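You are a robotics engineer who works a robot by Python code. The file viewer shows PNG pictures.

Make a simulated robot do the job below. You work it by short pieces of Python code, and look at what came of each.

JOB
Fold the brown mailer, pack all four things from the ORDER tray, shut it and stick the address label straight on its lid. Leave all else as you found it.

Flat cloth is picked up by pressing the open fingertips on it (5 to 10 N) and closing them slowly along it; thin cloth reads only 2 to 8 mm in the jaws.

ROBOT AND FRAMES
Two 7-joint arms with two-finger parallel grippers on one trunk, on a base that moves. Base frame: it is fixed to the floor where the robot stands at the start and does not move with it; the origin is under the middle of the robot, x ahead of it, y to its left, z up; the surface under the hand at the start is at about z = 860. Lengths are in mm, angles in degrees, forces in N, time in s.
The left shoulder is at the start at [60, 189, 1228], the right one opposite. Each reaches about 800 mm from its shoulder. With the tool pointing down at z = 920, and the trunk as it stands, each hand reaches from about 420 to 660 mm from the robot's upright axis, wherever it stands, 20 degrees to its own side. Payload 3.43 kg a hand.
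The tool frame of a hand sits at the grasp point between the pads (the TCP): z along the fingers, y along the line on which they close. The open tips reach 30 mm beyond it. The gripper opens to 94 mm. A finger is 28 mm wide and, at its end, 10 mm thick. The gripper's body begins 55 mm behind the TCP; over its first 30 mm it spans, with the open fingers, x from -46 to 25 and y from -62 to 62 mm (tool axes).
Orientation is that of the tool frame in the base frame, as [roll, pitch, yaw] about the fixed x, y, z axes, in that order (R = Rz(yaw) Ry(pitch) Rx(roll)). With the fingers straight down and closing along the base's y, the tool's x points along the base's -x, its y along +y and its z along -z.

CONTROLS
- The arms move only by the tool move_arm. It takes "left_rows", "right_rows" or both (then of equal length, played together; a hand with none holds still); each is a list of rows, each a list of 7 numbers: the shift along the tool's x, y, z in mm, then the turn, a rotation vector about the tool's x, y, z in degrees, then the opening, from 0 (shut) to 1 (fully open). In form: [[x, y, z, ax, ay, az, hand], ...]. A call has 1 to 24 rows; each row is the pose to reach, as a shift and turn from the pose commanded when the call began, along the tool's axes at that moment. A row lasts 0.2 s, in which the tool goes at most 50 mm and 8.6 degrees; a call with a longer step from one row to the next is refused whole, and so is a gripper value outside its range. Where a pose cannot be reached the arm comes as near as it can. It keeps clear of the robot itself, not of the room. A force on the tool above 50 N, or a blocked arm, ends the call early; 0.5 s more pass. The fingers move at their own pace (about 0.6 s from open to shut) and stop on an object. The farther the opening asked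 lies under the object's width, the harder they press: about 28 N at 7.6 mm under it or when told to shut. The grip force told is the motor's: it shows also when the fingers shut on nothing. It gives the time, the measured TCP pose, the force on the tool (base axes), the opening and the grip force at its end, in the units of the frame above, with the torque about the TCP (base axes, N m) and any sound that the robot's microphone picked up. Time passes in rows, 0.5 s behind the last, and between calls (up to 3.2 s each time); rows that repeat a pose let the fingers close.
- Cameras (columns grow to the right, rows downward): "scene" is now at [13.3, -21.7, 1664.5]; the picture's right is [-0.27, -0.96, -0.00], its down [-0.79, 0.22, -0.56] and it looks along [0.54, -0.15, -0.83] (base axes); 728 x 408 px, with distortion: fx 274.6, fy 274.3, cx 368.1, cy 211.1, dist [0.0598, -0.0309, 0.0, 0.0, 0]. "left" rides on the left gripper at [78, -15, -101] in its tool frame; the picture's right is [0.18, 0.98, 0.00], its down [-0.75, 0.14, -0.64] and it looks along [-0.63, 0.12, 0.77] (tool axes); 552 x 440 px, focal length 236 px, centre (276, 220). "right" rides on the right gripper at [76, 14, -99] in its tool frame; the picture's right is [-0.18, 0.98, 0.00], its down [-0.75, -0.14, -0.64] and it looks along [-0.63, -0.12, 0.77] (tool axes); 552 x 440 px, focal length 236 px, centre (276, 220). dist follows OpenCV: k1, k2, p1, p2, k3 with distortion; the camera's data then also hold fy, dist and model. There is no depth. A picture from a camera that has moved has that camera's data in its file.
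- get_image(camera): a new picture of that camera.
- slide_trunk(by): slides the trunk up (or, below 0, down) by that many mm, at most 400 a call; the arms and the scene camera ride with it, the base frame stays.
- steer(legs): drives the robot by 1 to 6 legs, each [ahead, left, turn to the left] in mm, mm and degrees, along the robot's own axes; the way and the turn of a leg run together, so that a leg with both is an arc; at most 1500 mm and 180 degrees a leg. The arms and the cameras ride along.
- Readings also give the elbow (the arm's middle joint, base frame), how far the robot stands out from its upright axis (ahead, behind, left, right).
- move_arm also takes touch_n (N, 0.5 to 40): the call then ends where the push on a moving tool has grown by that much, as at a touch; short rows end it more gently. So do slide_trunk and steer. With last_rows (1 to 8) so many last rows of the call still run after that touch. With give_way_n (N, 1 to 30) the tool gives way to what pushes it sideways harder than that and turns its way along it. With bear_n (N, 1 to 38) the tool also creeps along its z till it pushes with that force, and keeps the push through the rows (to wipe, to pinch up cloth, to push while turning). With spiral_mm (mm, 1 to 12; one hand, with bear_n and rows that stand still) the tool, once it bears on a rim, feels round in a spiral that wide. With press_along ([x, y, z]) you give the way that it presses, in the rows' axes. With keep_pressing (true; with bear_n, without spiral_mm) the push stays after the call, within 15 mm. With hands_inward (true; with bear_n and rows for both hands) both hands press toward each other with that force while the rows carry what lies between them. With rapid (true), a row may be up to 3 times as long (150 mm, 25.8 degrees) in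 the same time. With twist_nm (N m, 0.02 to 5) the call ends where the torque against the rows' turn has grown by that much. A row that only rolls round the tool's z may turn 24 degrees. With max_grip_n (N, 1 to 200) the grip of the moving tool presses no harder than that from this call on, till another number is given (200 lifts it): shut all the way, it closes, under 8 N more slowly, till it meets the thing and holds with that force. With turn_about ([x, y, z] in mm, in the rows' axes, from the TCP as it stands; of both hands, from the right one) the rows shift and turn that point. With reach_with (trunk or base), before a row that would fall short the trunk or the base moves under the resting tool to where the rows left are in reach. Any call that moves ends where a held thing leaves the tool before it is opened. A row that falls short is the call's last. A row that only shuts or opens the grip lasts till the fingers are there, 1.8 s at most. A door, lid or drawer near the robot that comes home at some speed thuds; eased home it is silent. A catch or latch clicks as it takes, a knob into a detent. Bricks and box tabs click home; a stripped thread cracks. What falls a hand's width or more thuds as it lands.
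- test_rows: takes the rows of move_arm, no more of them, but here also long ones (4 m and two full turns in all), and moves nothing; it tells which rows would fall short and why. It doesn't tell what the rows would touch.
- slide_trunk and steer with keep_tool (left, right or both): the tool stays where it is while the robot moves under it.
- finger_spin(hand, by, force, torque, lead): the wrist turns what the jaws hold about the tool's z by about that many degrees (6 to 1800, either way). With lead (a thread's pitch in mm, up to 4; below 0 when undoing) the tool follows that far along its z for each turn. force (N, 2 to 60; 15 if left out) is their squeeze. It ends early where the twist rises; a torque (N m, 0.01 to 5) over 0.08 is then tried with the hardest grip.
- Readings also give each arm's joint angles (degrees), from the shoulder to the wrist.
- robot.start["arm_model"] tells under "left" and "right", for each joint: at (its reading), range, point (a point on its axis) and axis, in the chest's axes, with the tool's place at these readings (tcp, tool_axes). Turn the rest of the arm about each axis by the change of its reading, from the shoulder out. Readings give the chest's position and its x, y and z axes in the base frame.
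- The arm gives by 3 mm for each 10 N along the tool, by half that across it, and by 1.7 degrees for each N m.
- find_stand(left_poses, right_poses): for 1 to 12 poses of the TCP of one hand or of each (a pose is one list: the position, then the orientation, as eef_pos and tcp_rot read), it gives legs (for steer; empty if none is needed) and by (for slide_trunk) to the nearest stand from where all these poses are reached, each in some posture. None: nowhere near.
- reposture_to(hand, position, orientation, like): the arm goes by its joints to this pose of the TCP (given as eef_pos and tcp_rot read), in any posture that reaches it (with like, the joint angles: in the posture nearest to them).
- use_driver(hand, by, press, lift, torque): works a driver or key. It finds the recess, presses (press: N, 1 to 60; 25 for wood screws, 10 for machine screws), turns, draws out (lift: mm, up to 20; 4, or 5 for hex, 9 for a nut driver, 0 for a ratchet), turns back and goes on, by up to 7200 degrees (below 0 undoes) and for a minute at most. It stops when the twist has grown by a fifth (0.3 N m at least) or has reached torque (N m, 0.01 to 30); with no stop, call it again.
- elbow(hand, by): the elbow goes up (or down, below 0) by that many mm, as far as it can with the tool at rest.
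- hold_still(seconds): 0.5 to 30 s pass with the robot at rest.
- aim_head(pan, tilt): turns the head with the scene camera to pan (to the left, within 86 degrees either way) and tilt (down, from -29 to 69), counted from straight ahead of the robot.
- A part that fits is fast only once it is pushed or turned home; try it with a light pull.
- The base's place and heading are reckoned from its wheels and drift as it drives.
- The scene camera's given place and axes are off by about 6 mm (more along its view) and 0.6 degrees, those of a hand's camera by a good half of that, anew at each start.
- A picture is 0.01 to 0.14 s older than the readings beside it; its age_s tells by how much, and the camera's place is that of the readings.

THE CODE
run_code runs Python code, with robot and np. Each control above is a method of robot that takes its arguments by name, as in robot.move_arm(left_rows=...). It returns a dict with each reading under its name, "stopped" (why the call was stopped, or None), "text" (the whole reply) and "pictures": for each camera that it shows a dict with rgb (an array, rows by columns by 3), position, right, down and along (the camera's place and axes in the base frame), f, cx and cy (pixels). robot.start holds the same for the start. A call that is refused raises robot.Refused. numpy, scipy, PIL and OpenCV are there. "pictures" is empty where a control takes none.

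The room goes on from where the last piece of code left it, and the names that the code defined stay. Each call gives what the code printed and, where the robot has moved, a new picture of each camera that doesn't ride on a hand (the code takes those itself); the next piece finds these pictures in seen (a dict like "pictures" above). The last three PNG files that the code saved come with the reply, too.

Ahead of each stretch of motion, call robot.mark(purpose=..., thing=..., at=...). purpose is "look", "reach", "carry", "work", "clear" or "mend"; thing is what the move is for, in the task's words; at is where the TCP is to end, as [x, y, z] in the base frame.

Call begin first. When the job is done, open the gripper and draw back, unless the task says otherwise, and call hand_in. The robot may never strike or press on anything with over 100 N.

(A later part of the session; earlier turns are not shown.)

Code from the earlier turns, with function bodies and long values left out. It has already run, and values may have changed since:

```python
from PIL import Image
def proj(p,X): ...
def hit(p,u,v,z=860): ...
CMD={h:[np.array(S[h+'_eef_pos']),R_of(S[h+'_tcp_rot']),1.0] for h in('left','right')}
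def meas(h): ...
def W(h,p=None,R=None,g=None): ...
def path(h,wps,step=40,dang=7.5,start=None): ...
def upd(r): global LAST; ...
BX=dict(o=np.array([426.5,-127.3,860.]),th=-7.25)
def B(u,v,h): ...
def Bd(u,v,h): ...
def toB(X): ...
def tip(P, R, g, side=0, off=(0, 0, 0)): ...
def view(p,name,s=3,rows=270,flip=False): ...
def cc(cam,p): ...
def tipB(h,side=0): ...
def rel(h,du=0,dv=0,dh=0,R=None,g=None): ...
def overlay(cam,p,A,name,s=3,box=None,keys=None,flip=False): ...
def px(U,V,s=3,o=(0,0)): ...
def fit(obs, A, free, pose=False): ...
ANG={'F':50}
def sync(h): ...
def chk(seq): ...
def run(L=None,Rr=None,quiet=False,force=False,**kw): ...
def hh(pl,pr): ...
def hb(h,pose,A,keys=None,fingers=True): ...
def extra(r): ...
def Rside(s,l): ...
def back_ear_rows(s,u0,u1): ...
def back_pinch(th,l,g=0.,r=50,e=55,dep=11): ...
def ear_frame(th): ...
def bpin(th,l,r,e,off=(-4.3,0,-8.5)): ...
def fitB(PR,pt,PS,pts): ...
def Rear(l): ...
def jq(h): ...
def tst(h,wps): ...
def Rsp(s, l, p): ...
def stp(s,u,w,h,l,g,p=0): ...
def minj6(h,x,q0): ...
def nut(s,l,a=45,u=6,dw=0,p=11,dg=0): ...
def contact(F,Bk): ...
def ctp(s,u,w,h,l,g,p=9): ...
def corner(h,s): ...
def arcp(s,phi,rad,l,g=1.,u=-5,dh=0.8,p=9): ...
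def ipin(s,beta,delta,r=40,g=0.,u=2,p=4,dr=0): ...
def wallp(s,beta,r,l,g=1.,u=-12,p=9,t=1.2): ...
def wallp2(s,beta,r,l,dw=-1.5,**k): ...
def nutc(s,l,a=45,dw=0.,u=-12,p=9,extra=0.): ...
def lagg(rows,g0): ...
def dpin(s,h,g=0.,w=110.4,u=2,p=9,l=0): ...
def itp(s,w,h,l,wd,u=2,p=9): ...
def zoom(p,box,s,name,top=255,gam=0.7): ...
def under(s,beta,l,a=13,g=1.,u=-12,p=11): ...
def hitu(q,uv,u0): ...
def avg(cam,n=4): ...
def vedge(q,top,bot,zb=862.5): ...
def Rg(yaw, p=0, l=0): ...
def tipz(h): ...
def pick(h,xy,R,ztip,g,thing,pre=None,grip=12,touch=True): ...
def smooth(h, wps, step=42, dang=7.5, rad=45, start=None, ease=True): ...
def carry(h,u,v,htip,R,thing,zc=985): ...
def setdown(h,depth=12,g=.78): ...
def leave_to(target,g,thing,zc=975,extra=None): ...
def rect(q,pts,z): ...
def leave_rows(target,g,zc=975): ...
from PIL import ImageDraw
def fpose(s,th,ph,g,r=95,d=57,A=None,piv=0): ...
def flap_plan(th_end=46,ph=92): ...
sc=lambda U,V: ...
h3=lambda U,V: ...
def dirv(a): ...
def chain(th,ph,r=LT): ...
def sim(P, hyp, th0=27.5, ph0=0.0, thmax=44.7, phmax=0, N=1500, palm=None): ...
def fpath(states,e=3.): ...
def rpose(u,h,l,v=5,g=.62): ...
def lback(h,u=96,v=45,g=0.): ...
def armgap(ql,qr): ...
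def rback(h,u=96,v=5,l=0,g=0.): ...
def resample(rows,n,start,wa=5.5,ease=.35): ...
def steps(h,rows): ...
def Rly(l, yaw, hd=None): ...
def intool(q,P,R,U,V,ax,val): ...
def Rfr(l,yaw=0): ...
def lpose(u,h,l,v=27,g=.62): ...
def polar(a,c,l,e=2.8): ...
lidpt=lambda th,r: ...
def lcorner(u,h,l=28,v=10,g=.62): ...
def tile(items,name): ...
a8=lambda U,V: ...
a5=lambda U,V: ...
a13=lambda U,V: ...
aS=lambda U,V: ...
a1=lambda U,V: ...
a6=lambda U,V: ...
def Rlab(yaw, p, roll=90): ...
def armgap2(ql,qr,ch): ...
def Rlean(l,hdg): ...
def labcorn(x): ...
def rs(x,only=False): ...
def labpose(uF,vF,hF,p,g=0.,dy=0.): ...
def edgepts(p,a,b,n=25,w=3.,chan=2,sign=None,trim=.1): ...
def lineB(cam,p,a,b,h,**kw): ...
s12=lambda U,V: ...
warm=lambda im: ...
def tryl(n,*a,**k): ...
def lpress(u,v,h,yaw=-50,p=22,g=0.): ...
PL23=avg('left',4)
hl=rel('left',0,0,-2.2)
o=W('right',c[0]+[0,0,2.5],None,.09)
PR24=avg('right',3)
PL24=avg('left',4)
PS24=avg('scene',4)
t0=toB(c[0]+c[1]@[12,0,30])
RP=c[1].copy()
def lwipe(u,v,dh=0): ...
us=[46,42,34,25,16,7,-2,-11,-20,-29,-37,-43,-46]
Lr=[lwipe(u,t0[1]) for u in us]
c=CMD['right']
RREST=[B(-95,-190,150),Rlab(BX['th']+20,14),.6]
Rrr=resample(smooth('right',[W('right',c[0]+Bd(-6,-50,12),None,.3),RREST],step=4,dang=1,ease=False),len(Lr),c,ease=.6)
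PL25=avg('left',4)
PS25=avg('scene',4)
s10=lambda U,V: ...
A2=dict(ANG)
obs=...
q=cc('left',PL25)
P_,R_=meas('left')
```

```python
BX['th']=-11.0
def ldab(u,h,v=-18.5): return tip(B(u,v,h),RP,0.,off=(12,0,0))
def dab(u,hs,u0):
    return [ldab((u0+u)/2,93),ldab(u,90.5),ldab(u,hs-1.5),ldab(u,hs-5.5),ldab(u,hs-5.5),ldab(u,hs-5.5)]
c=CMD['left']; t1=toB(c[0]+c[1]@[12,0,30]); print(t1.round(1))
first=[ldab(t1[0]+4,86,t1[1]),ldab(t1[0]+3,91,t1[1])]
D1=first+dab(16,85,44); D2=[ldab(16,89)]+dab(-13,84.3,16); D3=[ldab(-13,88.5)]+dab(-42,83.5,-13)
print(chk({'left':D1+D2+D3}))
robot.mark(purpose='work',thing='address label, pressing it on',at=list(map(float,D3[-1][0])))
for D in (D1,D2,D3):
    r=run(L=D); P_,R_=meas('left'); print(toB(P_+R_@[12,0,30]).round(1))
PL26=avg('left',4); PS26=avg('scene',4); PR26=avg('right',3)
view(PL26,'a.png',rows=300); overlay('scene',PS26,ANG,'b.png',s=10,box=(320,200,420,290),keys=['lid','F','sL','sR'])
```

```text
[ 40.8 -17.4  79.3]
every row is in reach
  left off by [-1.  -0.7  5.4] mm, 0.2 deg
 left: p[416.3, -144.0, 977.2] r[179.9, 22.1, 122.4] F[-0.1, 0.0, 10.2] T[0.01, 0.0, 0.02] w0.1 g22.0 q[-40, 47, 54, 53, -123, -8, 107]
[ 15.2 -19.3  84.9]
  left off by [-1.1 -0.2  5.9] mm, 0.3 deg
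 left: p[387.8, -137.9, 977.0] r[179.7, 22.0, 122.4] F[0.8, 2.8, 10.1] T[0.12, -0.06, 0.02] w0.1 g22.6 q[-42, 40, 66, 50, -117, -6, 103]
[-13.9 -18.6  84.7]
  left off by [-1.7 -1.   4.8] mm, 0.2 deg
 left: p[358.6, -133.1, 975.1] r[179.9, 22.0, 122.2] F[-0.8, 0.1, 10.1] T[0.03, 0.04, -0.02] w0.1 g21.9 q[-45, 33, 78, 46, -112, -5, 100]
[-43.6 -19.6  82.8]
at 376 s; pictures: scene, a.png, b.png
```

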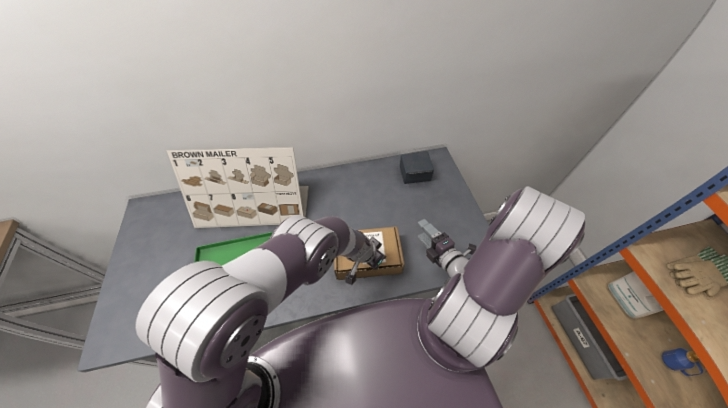

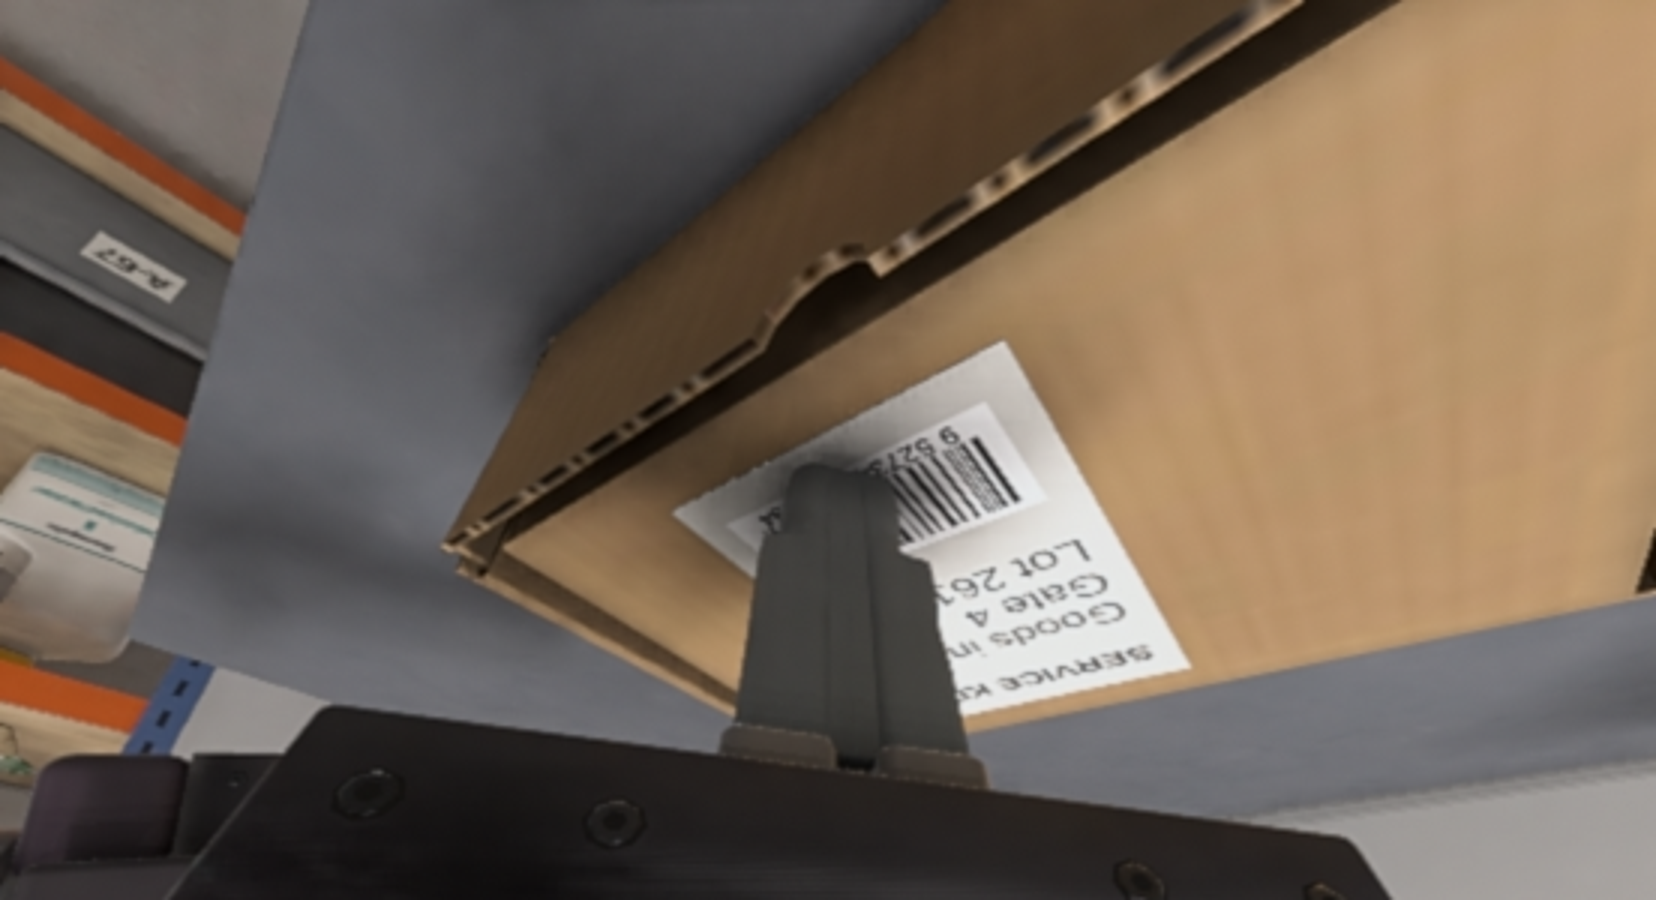

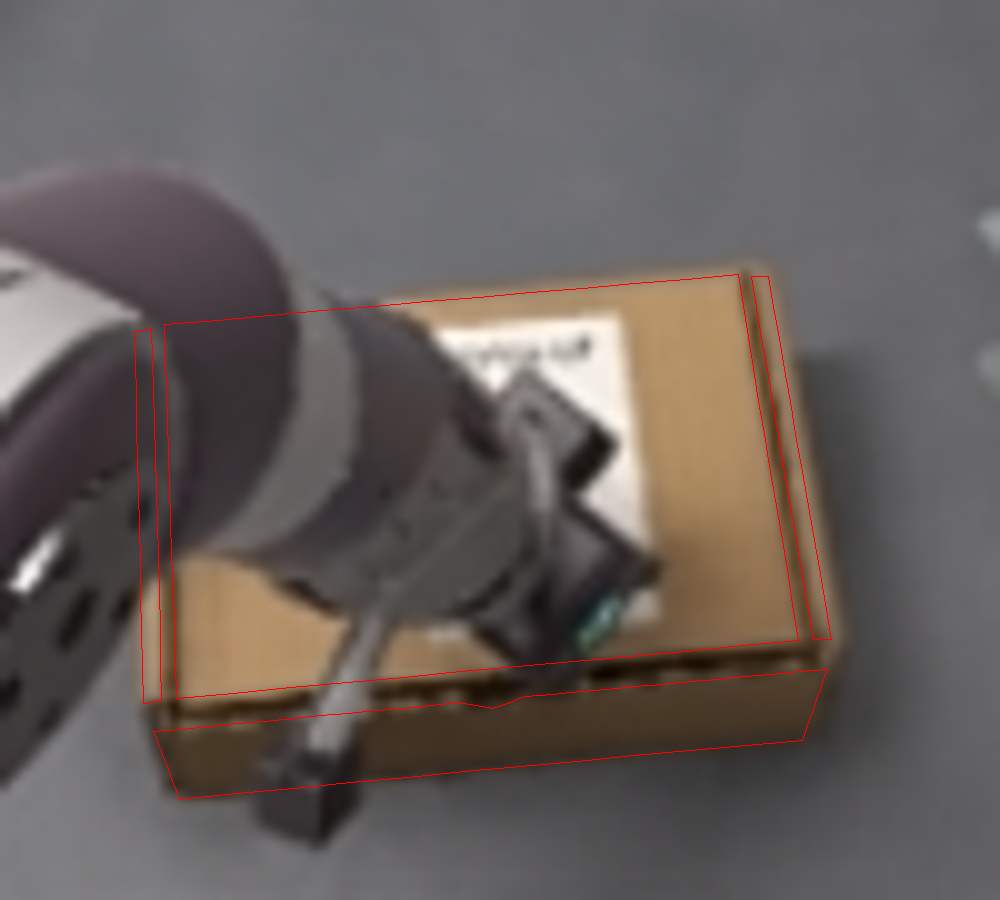

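```python
c=CMD['left']
END=tip(B(-25,175,215),RP,1.)
Lr=smooth('left',[W('left',c[0]+[0,0,22],None,0.),W('left',c[0]+Bd(0,25,85),None,.5),END],rad=30,step=30)
Rrr=[W('right',None,None,.6+.4*(i+1)/len(Lr)) for i in range(len(Lr))]
print(chk({'left':Lr,'right':Rrr}))
robot.mark(purpose='clear',thing='labelled mailer',at=list(map(float,END[0])))
r=run(L=Lr,Rr=Rrr)
PL27=avg('left',6); PS27=avg('scene',8); PR27=avg('right',6)
view(PL27,'a.png',rows=300); zoom(PS27,(150,120,480,330),5,'b.png',gam=.9); view(PR27,'c.png',rows=300)
```

```text
every row is in reach
 left: p[407.6, 63.9, 1103.6] r[180.0, 21.7, 122.0] F[-0.3, -0.2, -0.1] T[0.02, 0.01, 0.0] w94.1 g0.1 q[-11, -4, 80, 76, -129, -20, 86]
 right: p[370.5, -312.1, 1008.2] r[-104.0, -0.2, -77.7] F[-0.3, 0.7, 0.5] T[0.01, 0.0, -0.01] w94.0 g0.1 q[55, 51, 75, 68, -65, -82, -103]
at 379 s; pictures: scene, a.png, b.png, c.png
```

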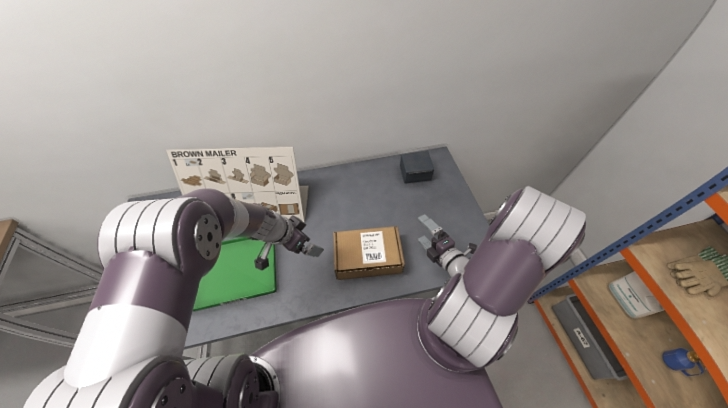

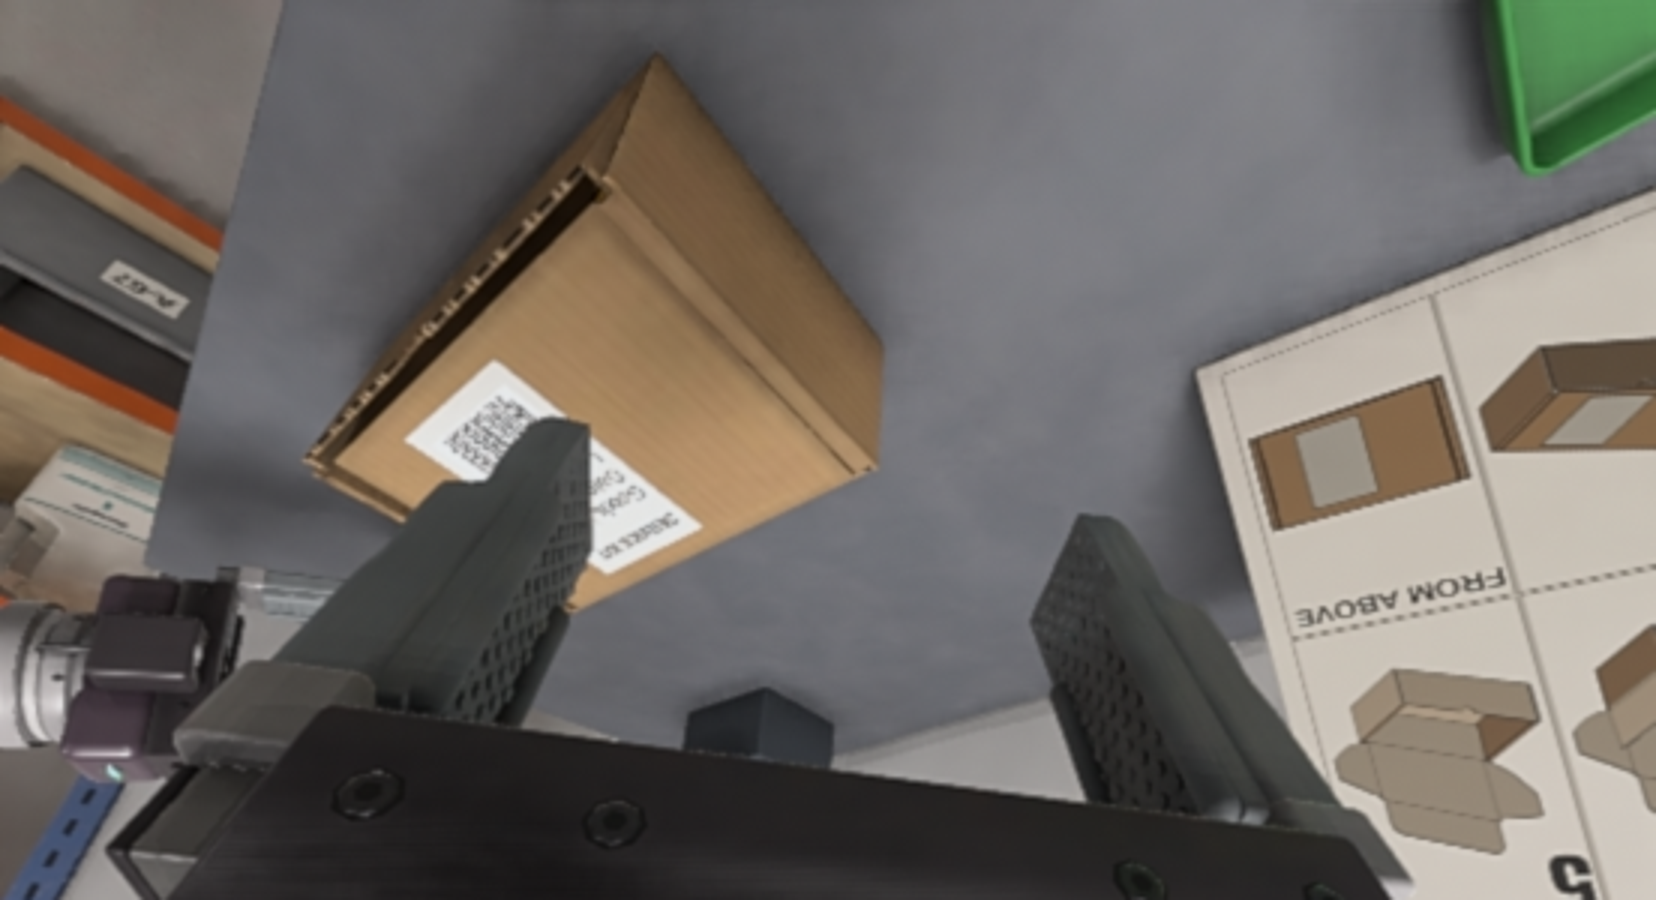

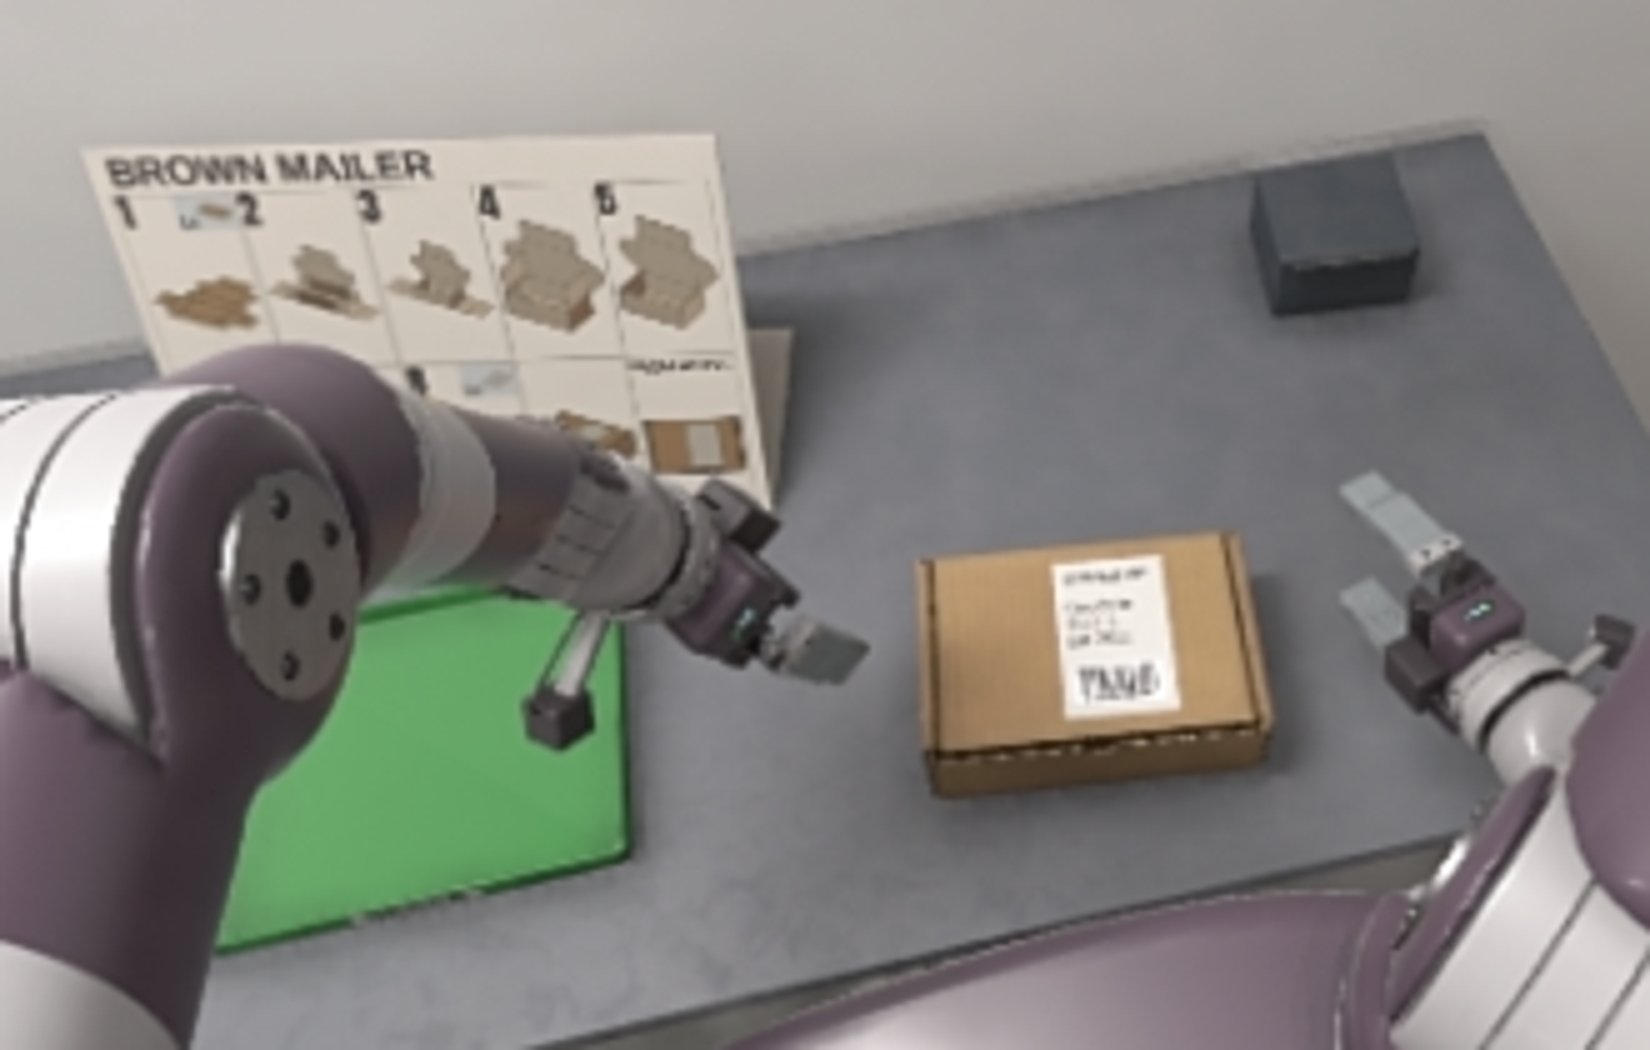

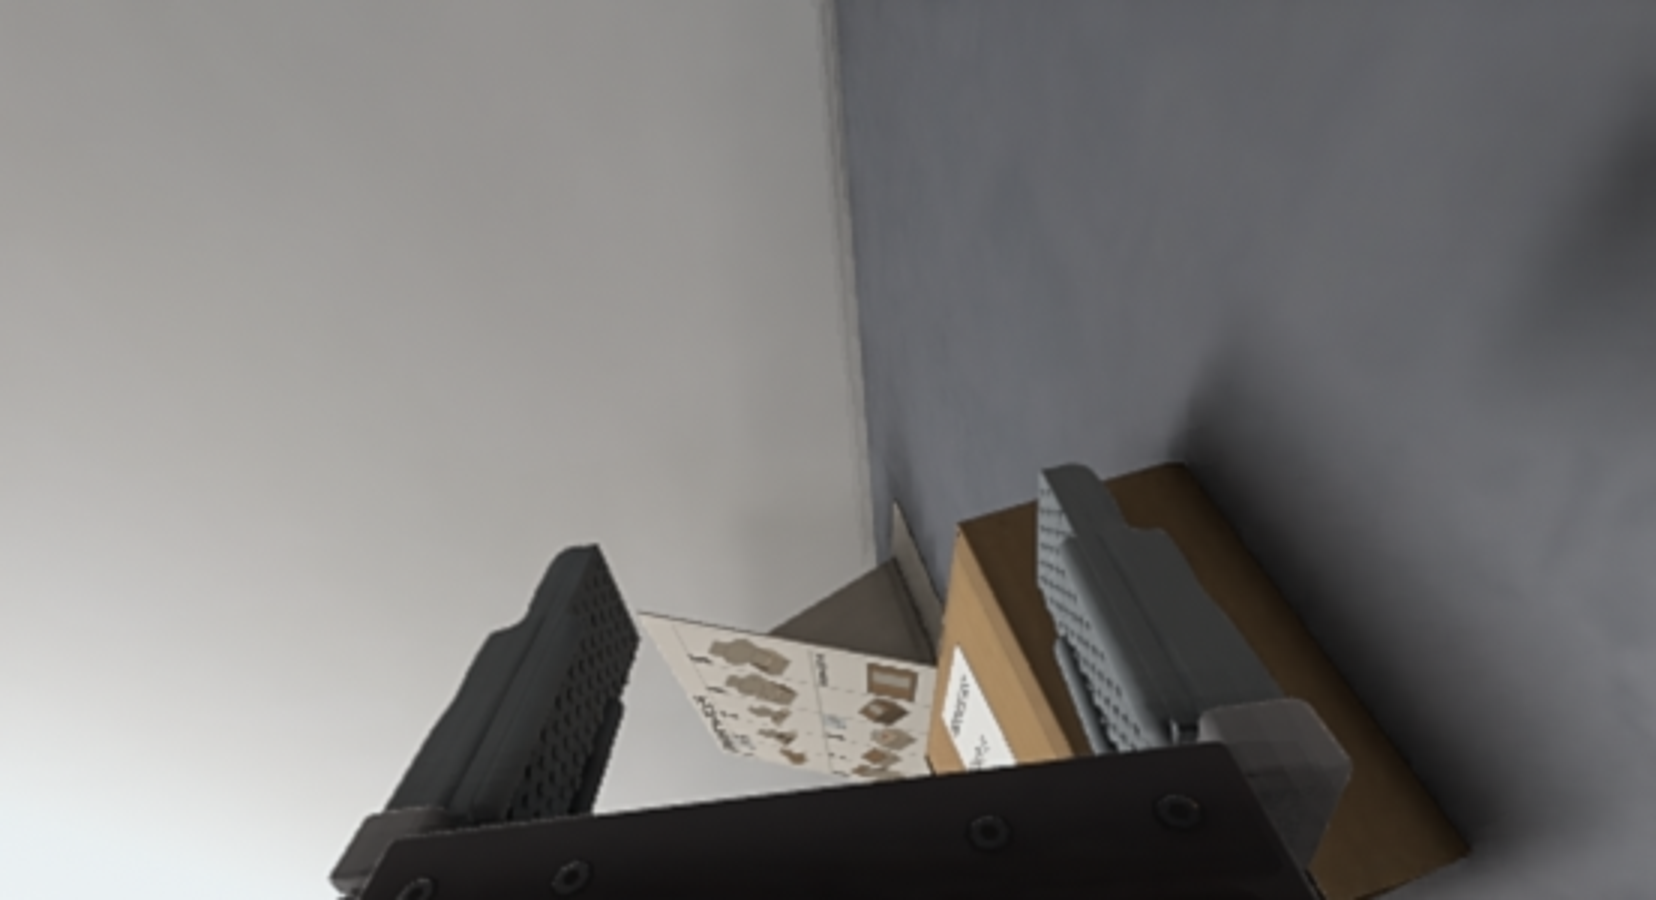

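```python
r=robot.hold_still(seconds=3); upd(r); print(extra(r))
PL28=avg('left',6); PS28=avg('scene',8)
print('change',np.abs(PL28['rgb'][10:210,95:300].astype(float)-PL27['rgb'][10:210,95:300]).mean().round(2))
tryl('label far','left',PL28,px(607,574),px(702,527),86,chan=2,w=2)
tryl('lid rear','left',PL28,px(600,599),px(850,478),85.6,chan=warm,w=2)
tryl('label near','left',PL28,px(405,441),px(496,360),84,chan=2,w=2)
tryl('lid front','left',PL28,px(345,452),px(585,212),83.5,chan=0,w=2)
q=cc('left',PL28)
for n,p,h in [('F top L',(583,170),83.5),('side top front L',(608,179),86),('side foot front L',(657,52),0),('side top rear L',(878,468),86),('label FL',(496,360),84),('label BL',(702,527),86),('label BR',(607,574),86),('label FR',(405,441),84)]: print(n,toB(hit(q,*px(*p),860+h)).round(1))
# start picture with today's corner points of card, tray and dispenser drawn in
qS=cc('scene',PS28); s5=lambda U,V:px(U,V,5,(150,120))
now={'card foot':hit(qS,*s5(793,330),861),'tray corner':hit(qS,*s5(628,853),884),'disp':hit(qS,*s5(1274,315),860),'disp2':hit(qS,*s5(1410,299),860)}
p0=robot.start['pictures']['scene']; im=Image.fromarray(p0['rgb'][100:320,150:480]).resize((1650,1100),Image.BICUBIC); d=ImageDraw.Draw(im)
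try:
    q0=cc('scene',p0)
    for k,X in now.items():
        u,v=(proj(q0,X)-[150,100]+.5)*5; d.ellipse([u-6,v-6,u+6,v+6],outline=(255,0,0),width=2); print(k,X.round(0))
except Exception as e: print(e)
im.save('b.png'); zoom(PL28,(90,5,310,215),6,'a.png',gam=.9)
```

```text
change 0.7
label far (array([ 59.6, -16.5,  86. ]), np.float64(-0.3), np.float64(0.06))
lid rear (array([73.3, 19.6, 85.6]), np.float64(-0.04), np.float64(0.08))
label near (array([-54.4, -13.3,  84. ]), np.float64(-0.29), np.float64(0.03))
lid front (array([-67.4,  19.5,  83.5]), np.float64(0.09), np.float64(0.08))
F top L [-74.8 107.9  83.5]
side top front L [-69.3 113.6  86. ]
side foot front L [-69.5 111.6   0. ]
side top rear L [ 73.8 115.   86. ]
label FL [-53.2  22.   84. ]
label BL [59.7 19.6 86. ]
label BR [ 59.2 -55.6  86. ]
label FR [-53.5 -53.6  84. ]
card foot [801.  28. 861.]
tray corner [371. 204. 884.]
disp [ 698. -376.  860.]
disp2 [ 680. -495.  860.]
at 382 s; pictures: scene, b.png, a.png
```

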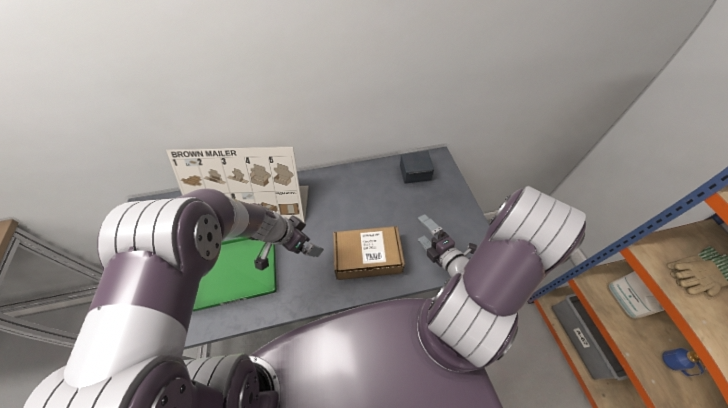

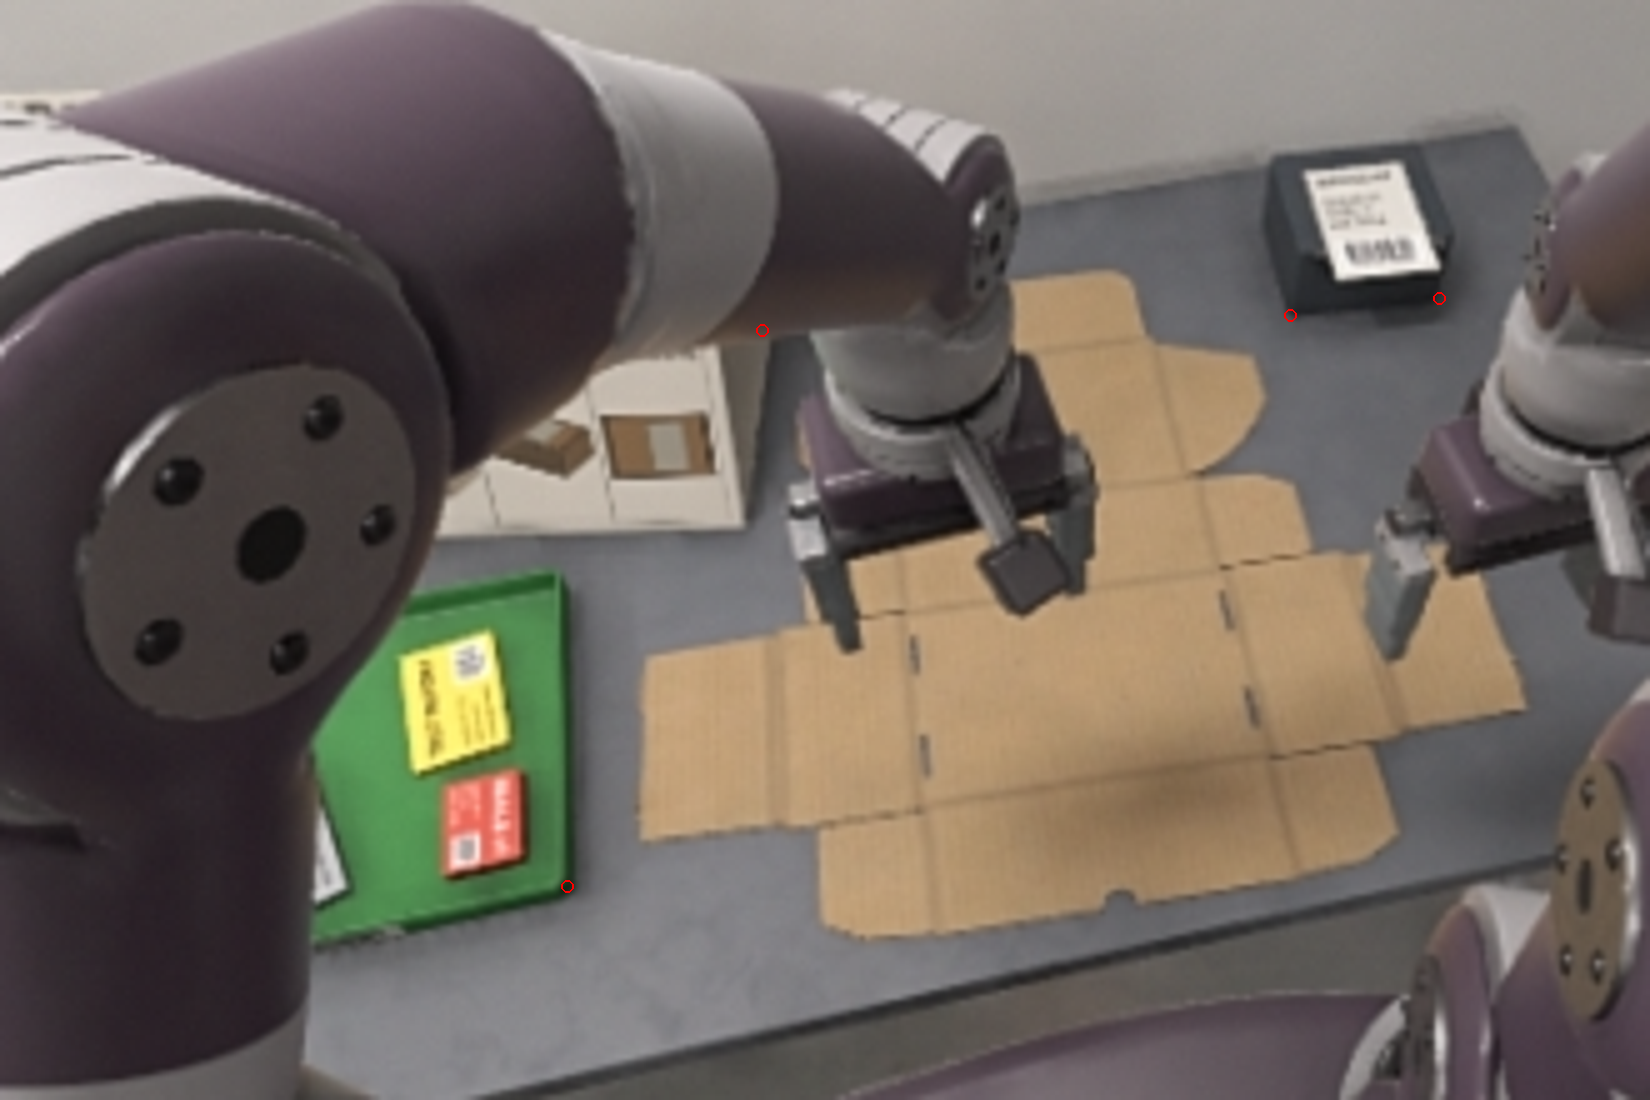

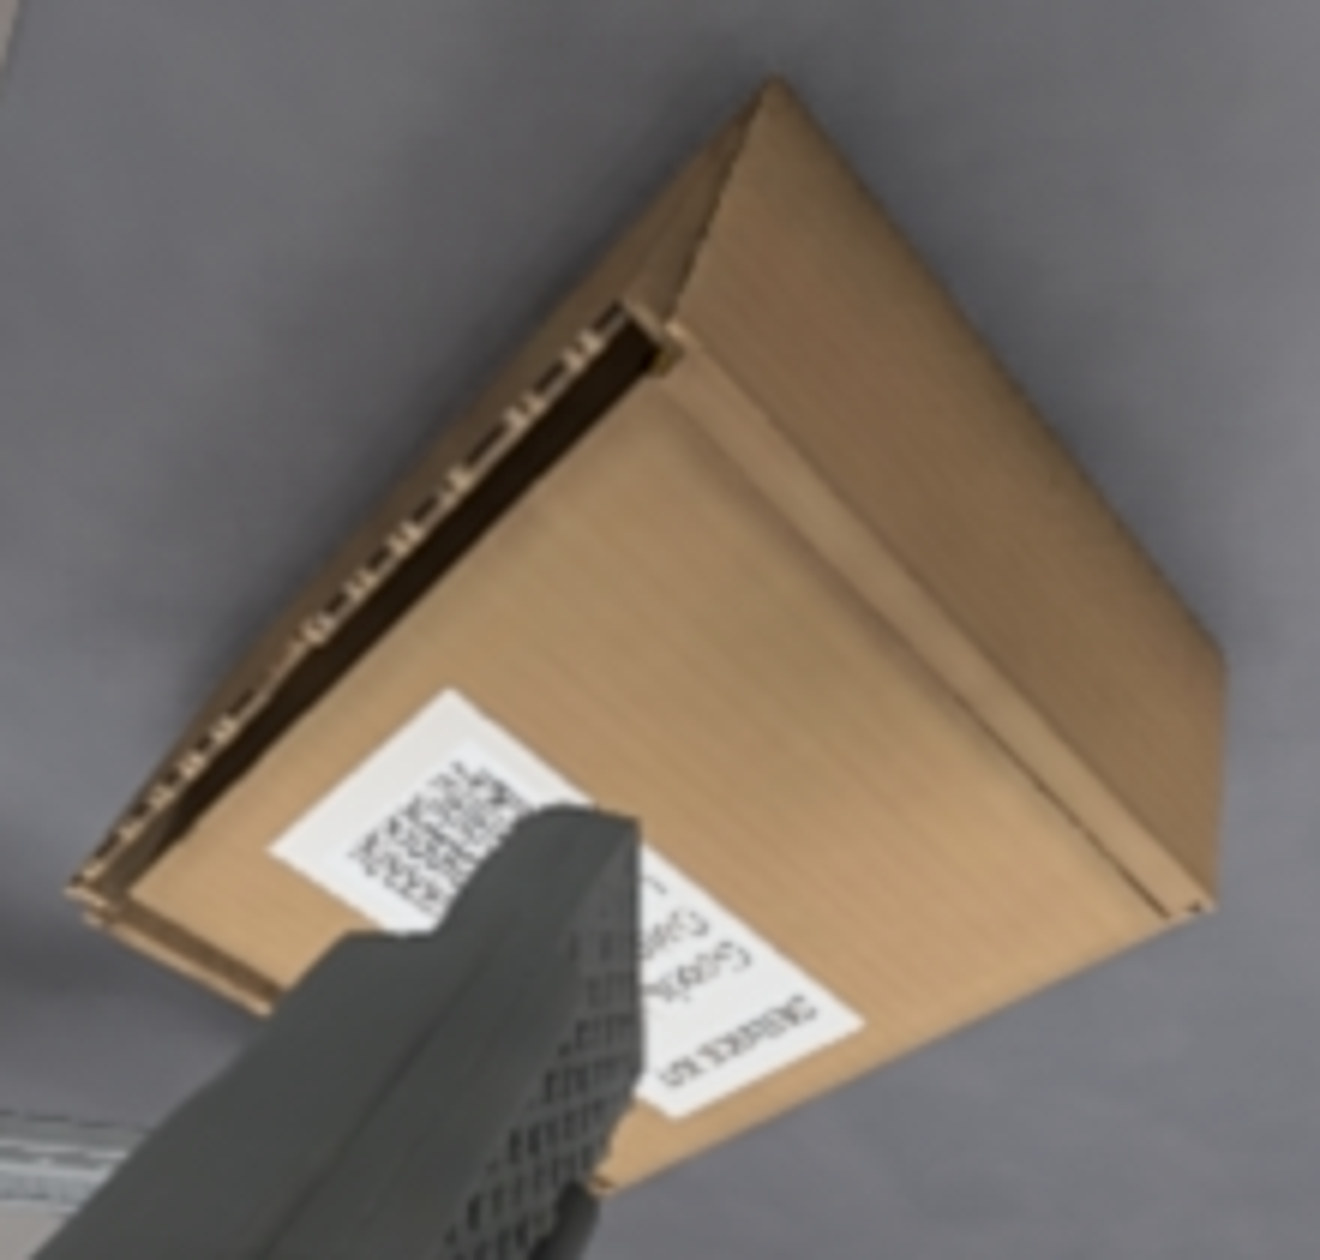

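Request:
hand_in()

```text
Handed in.
```

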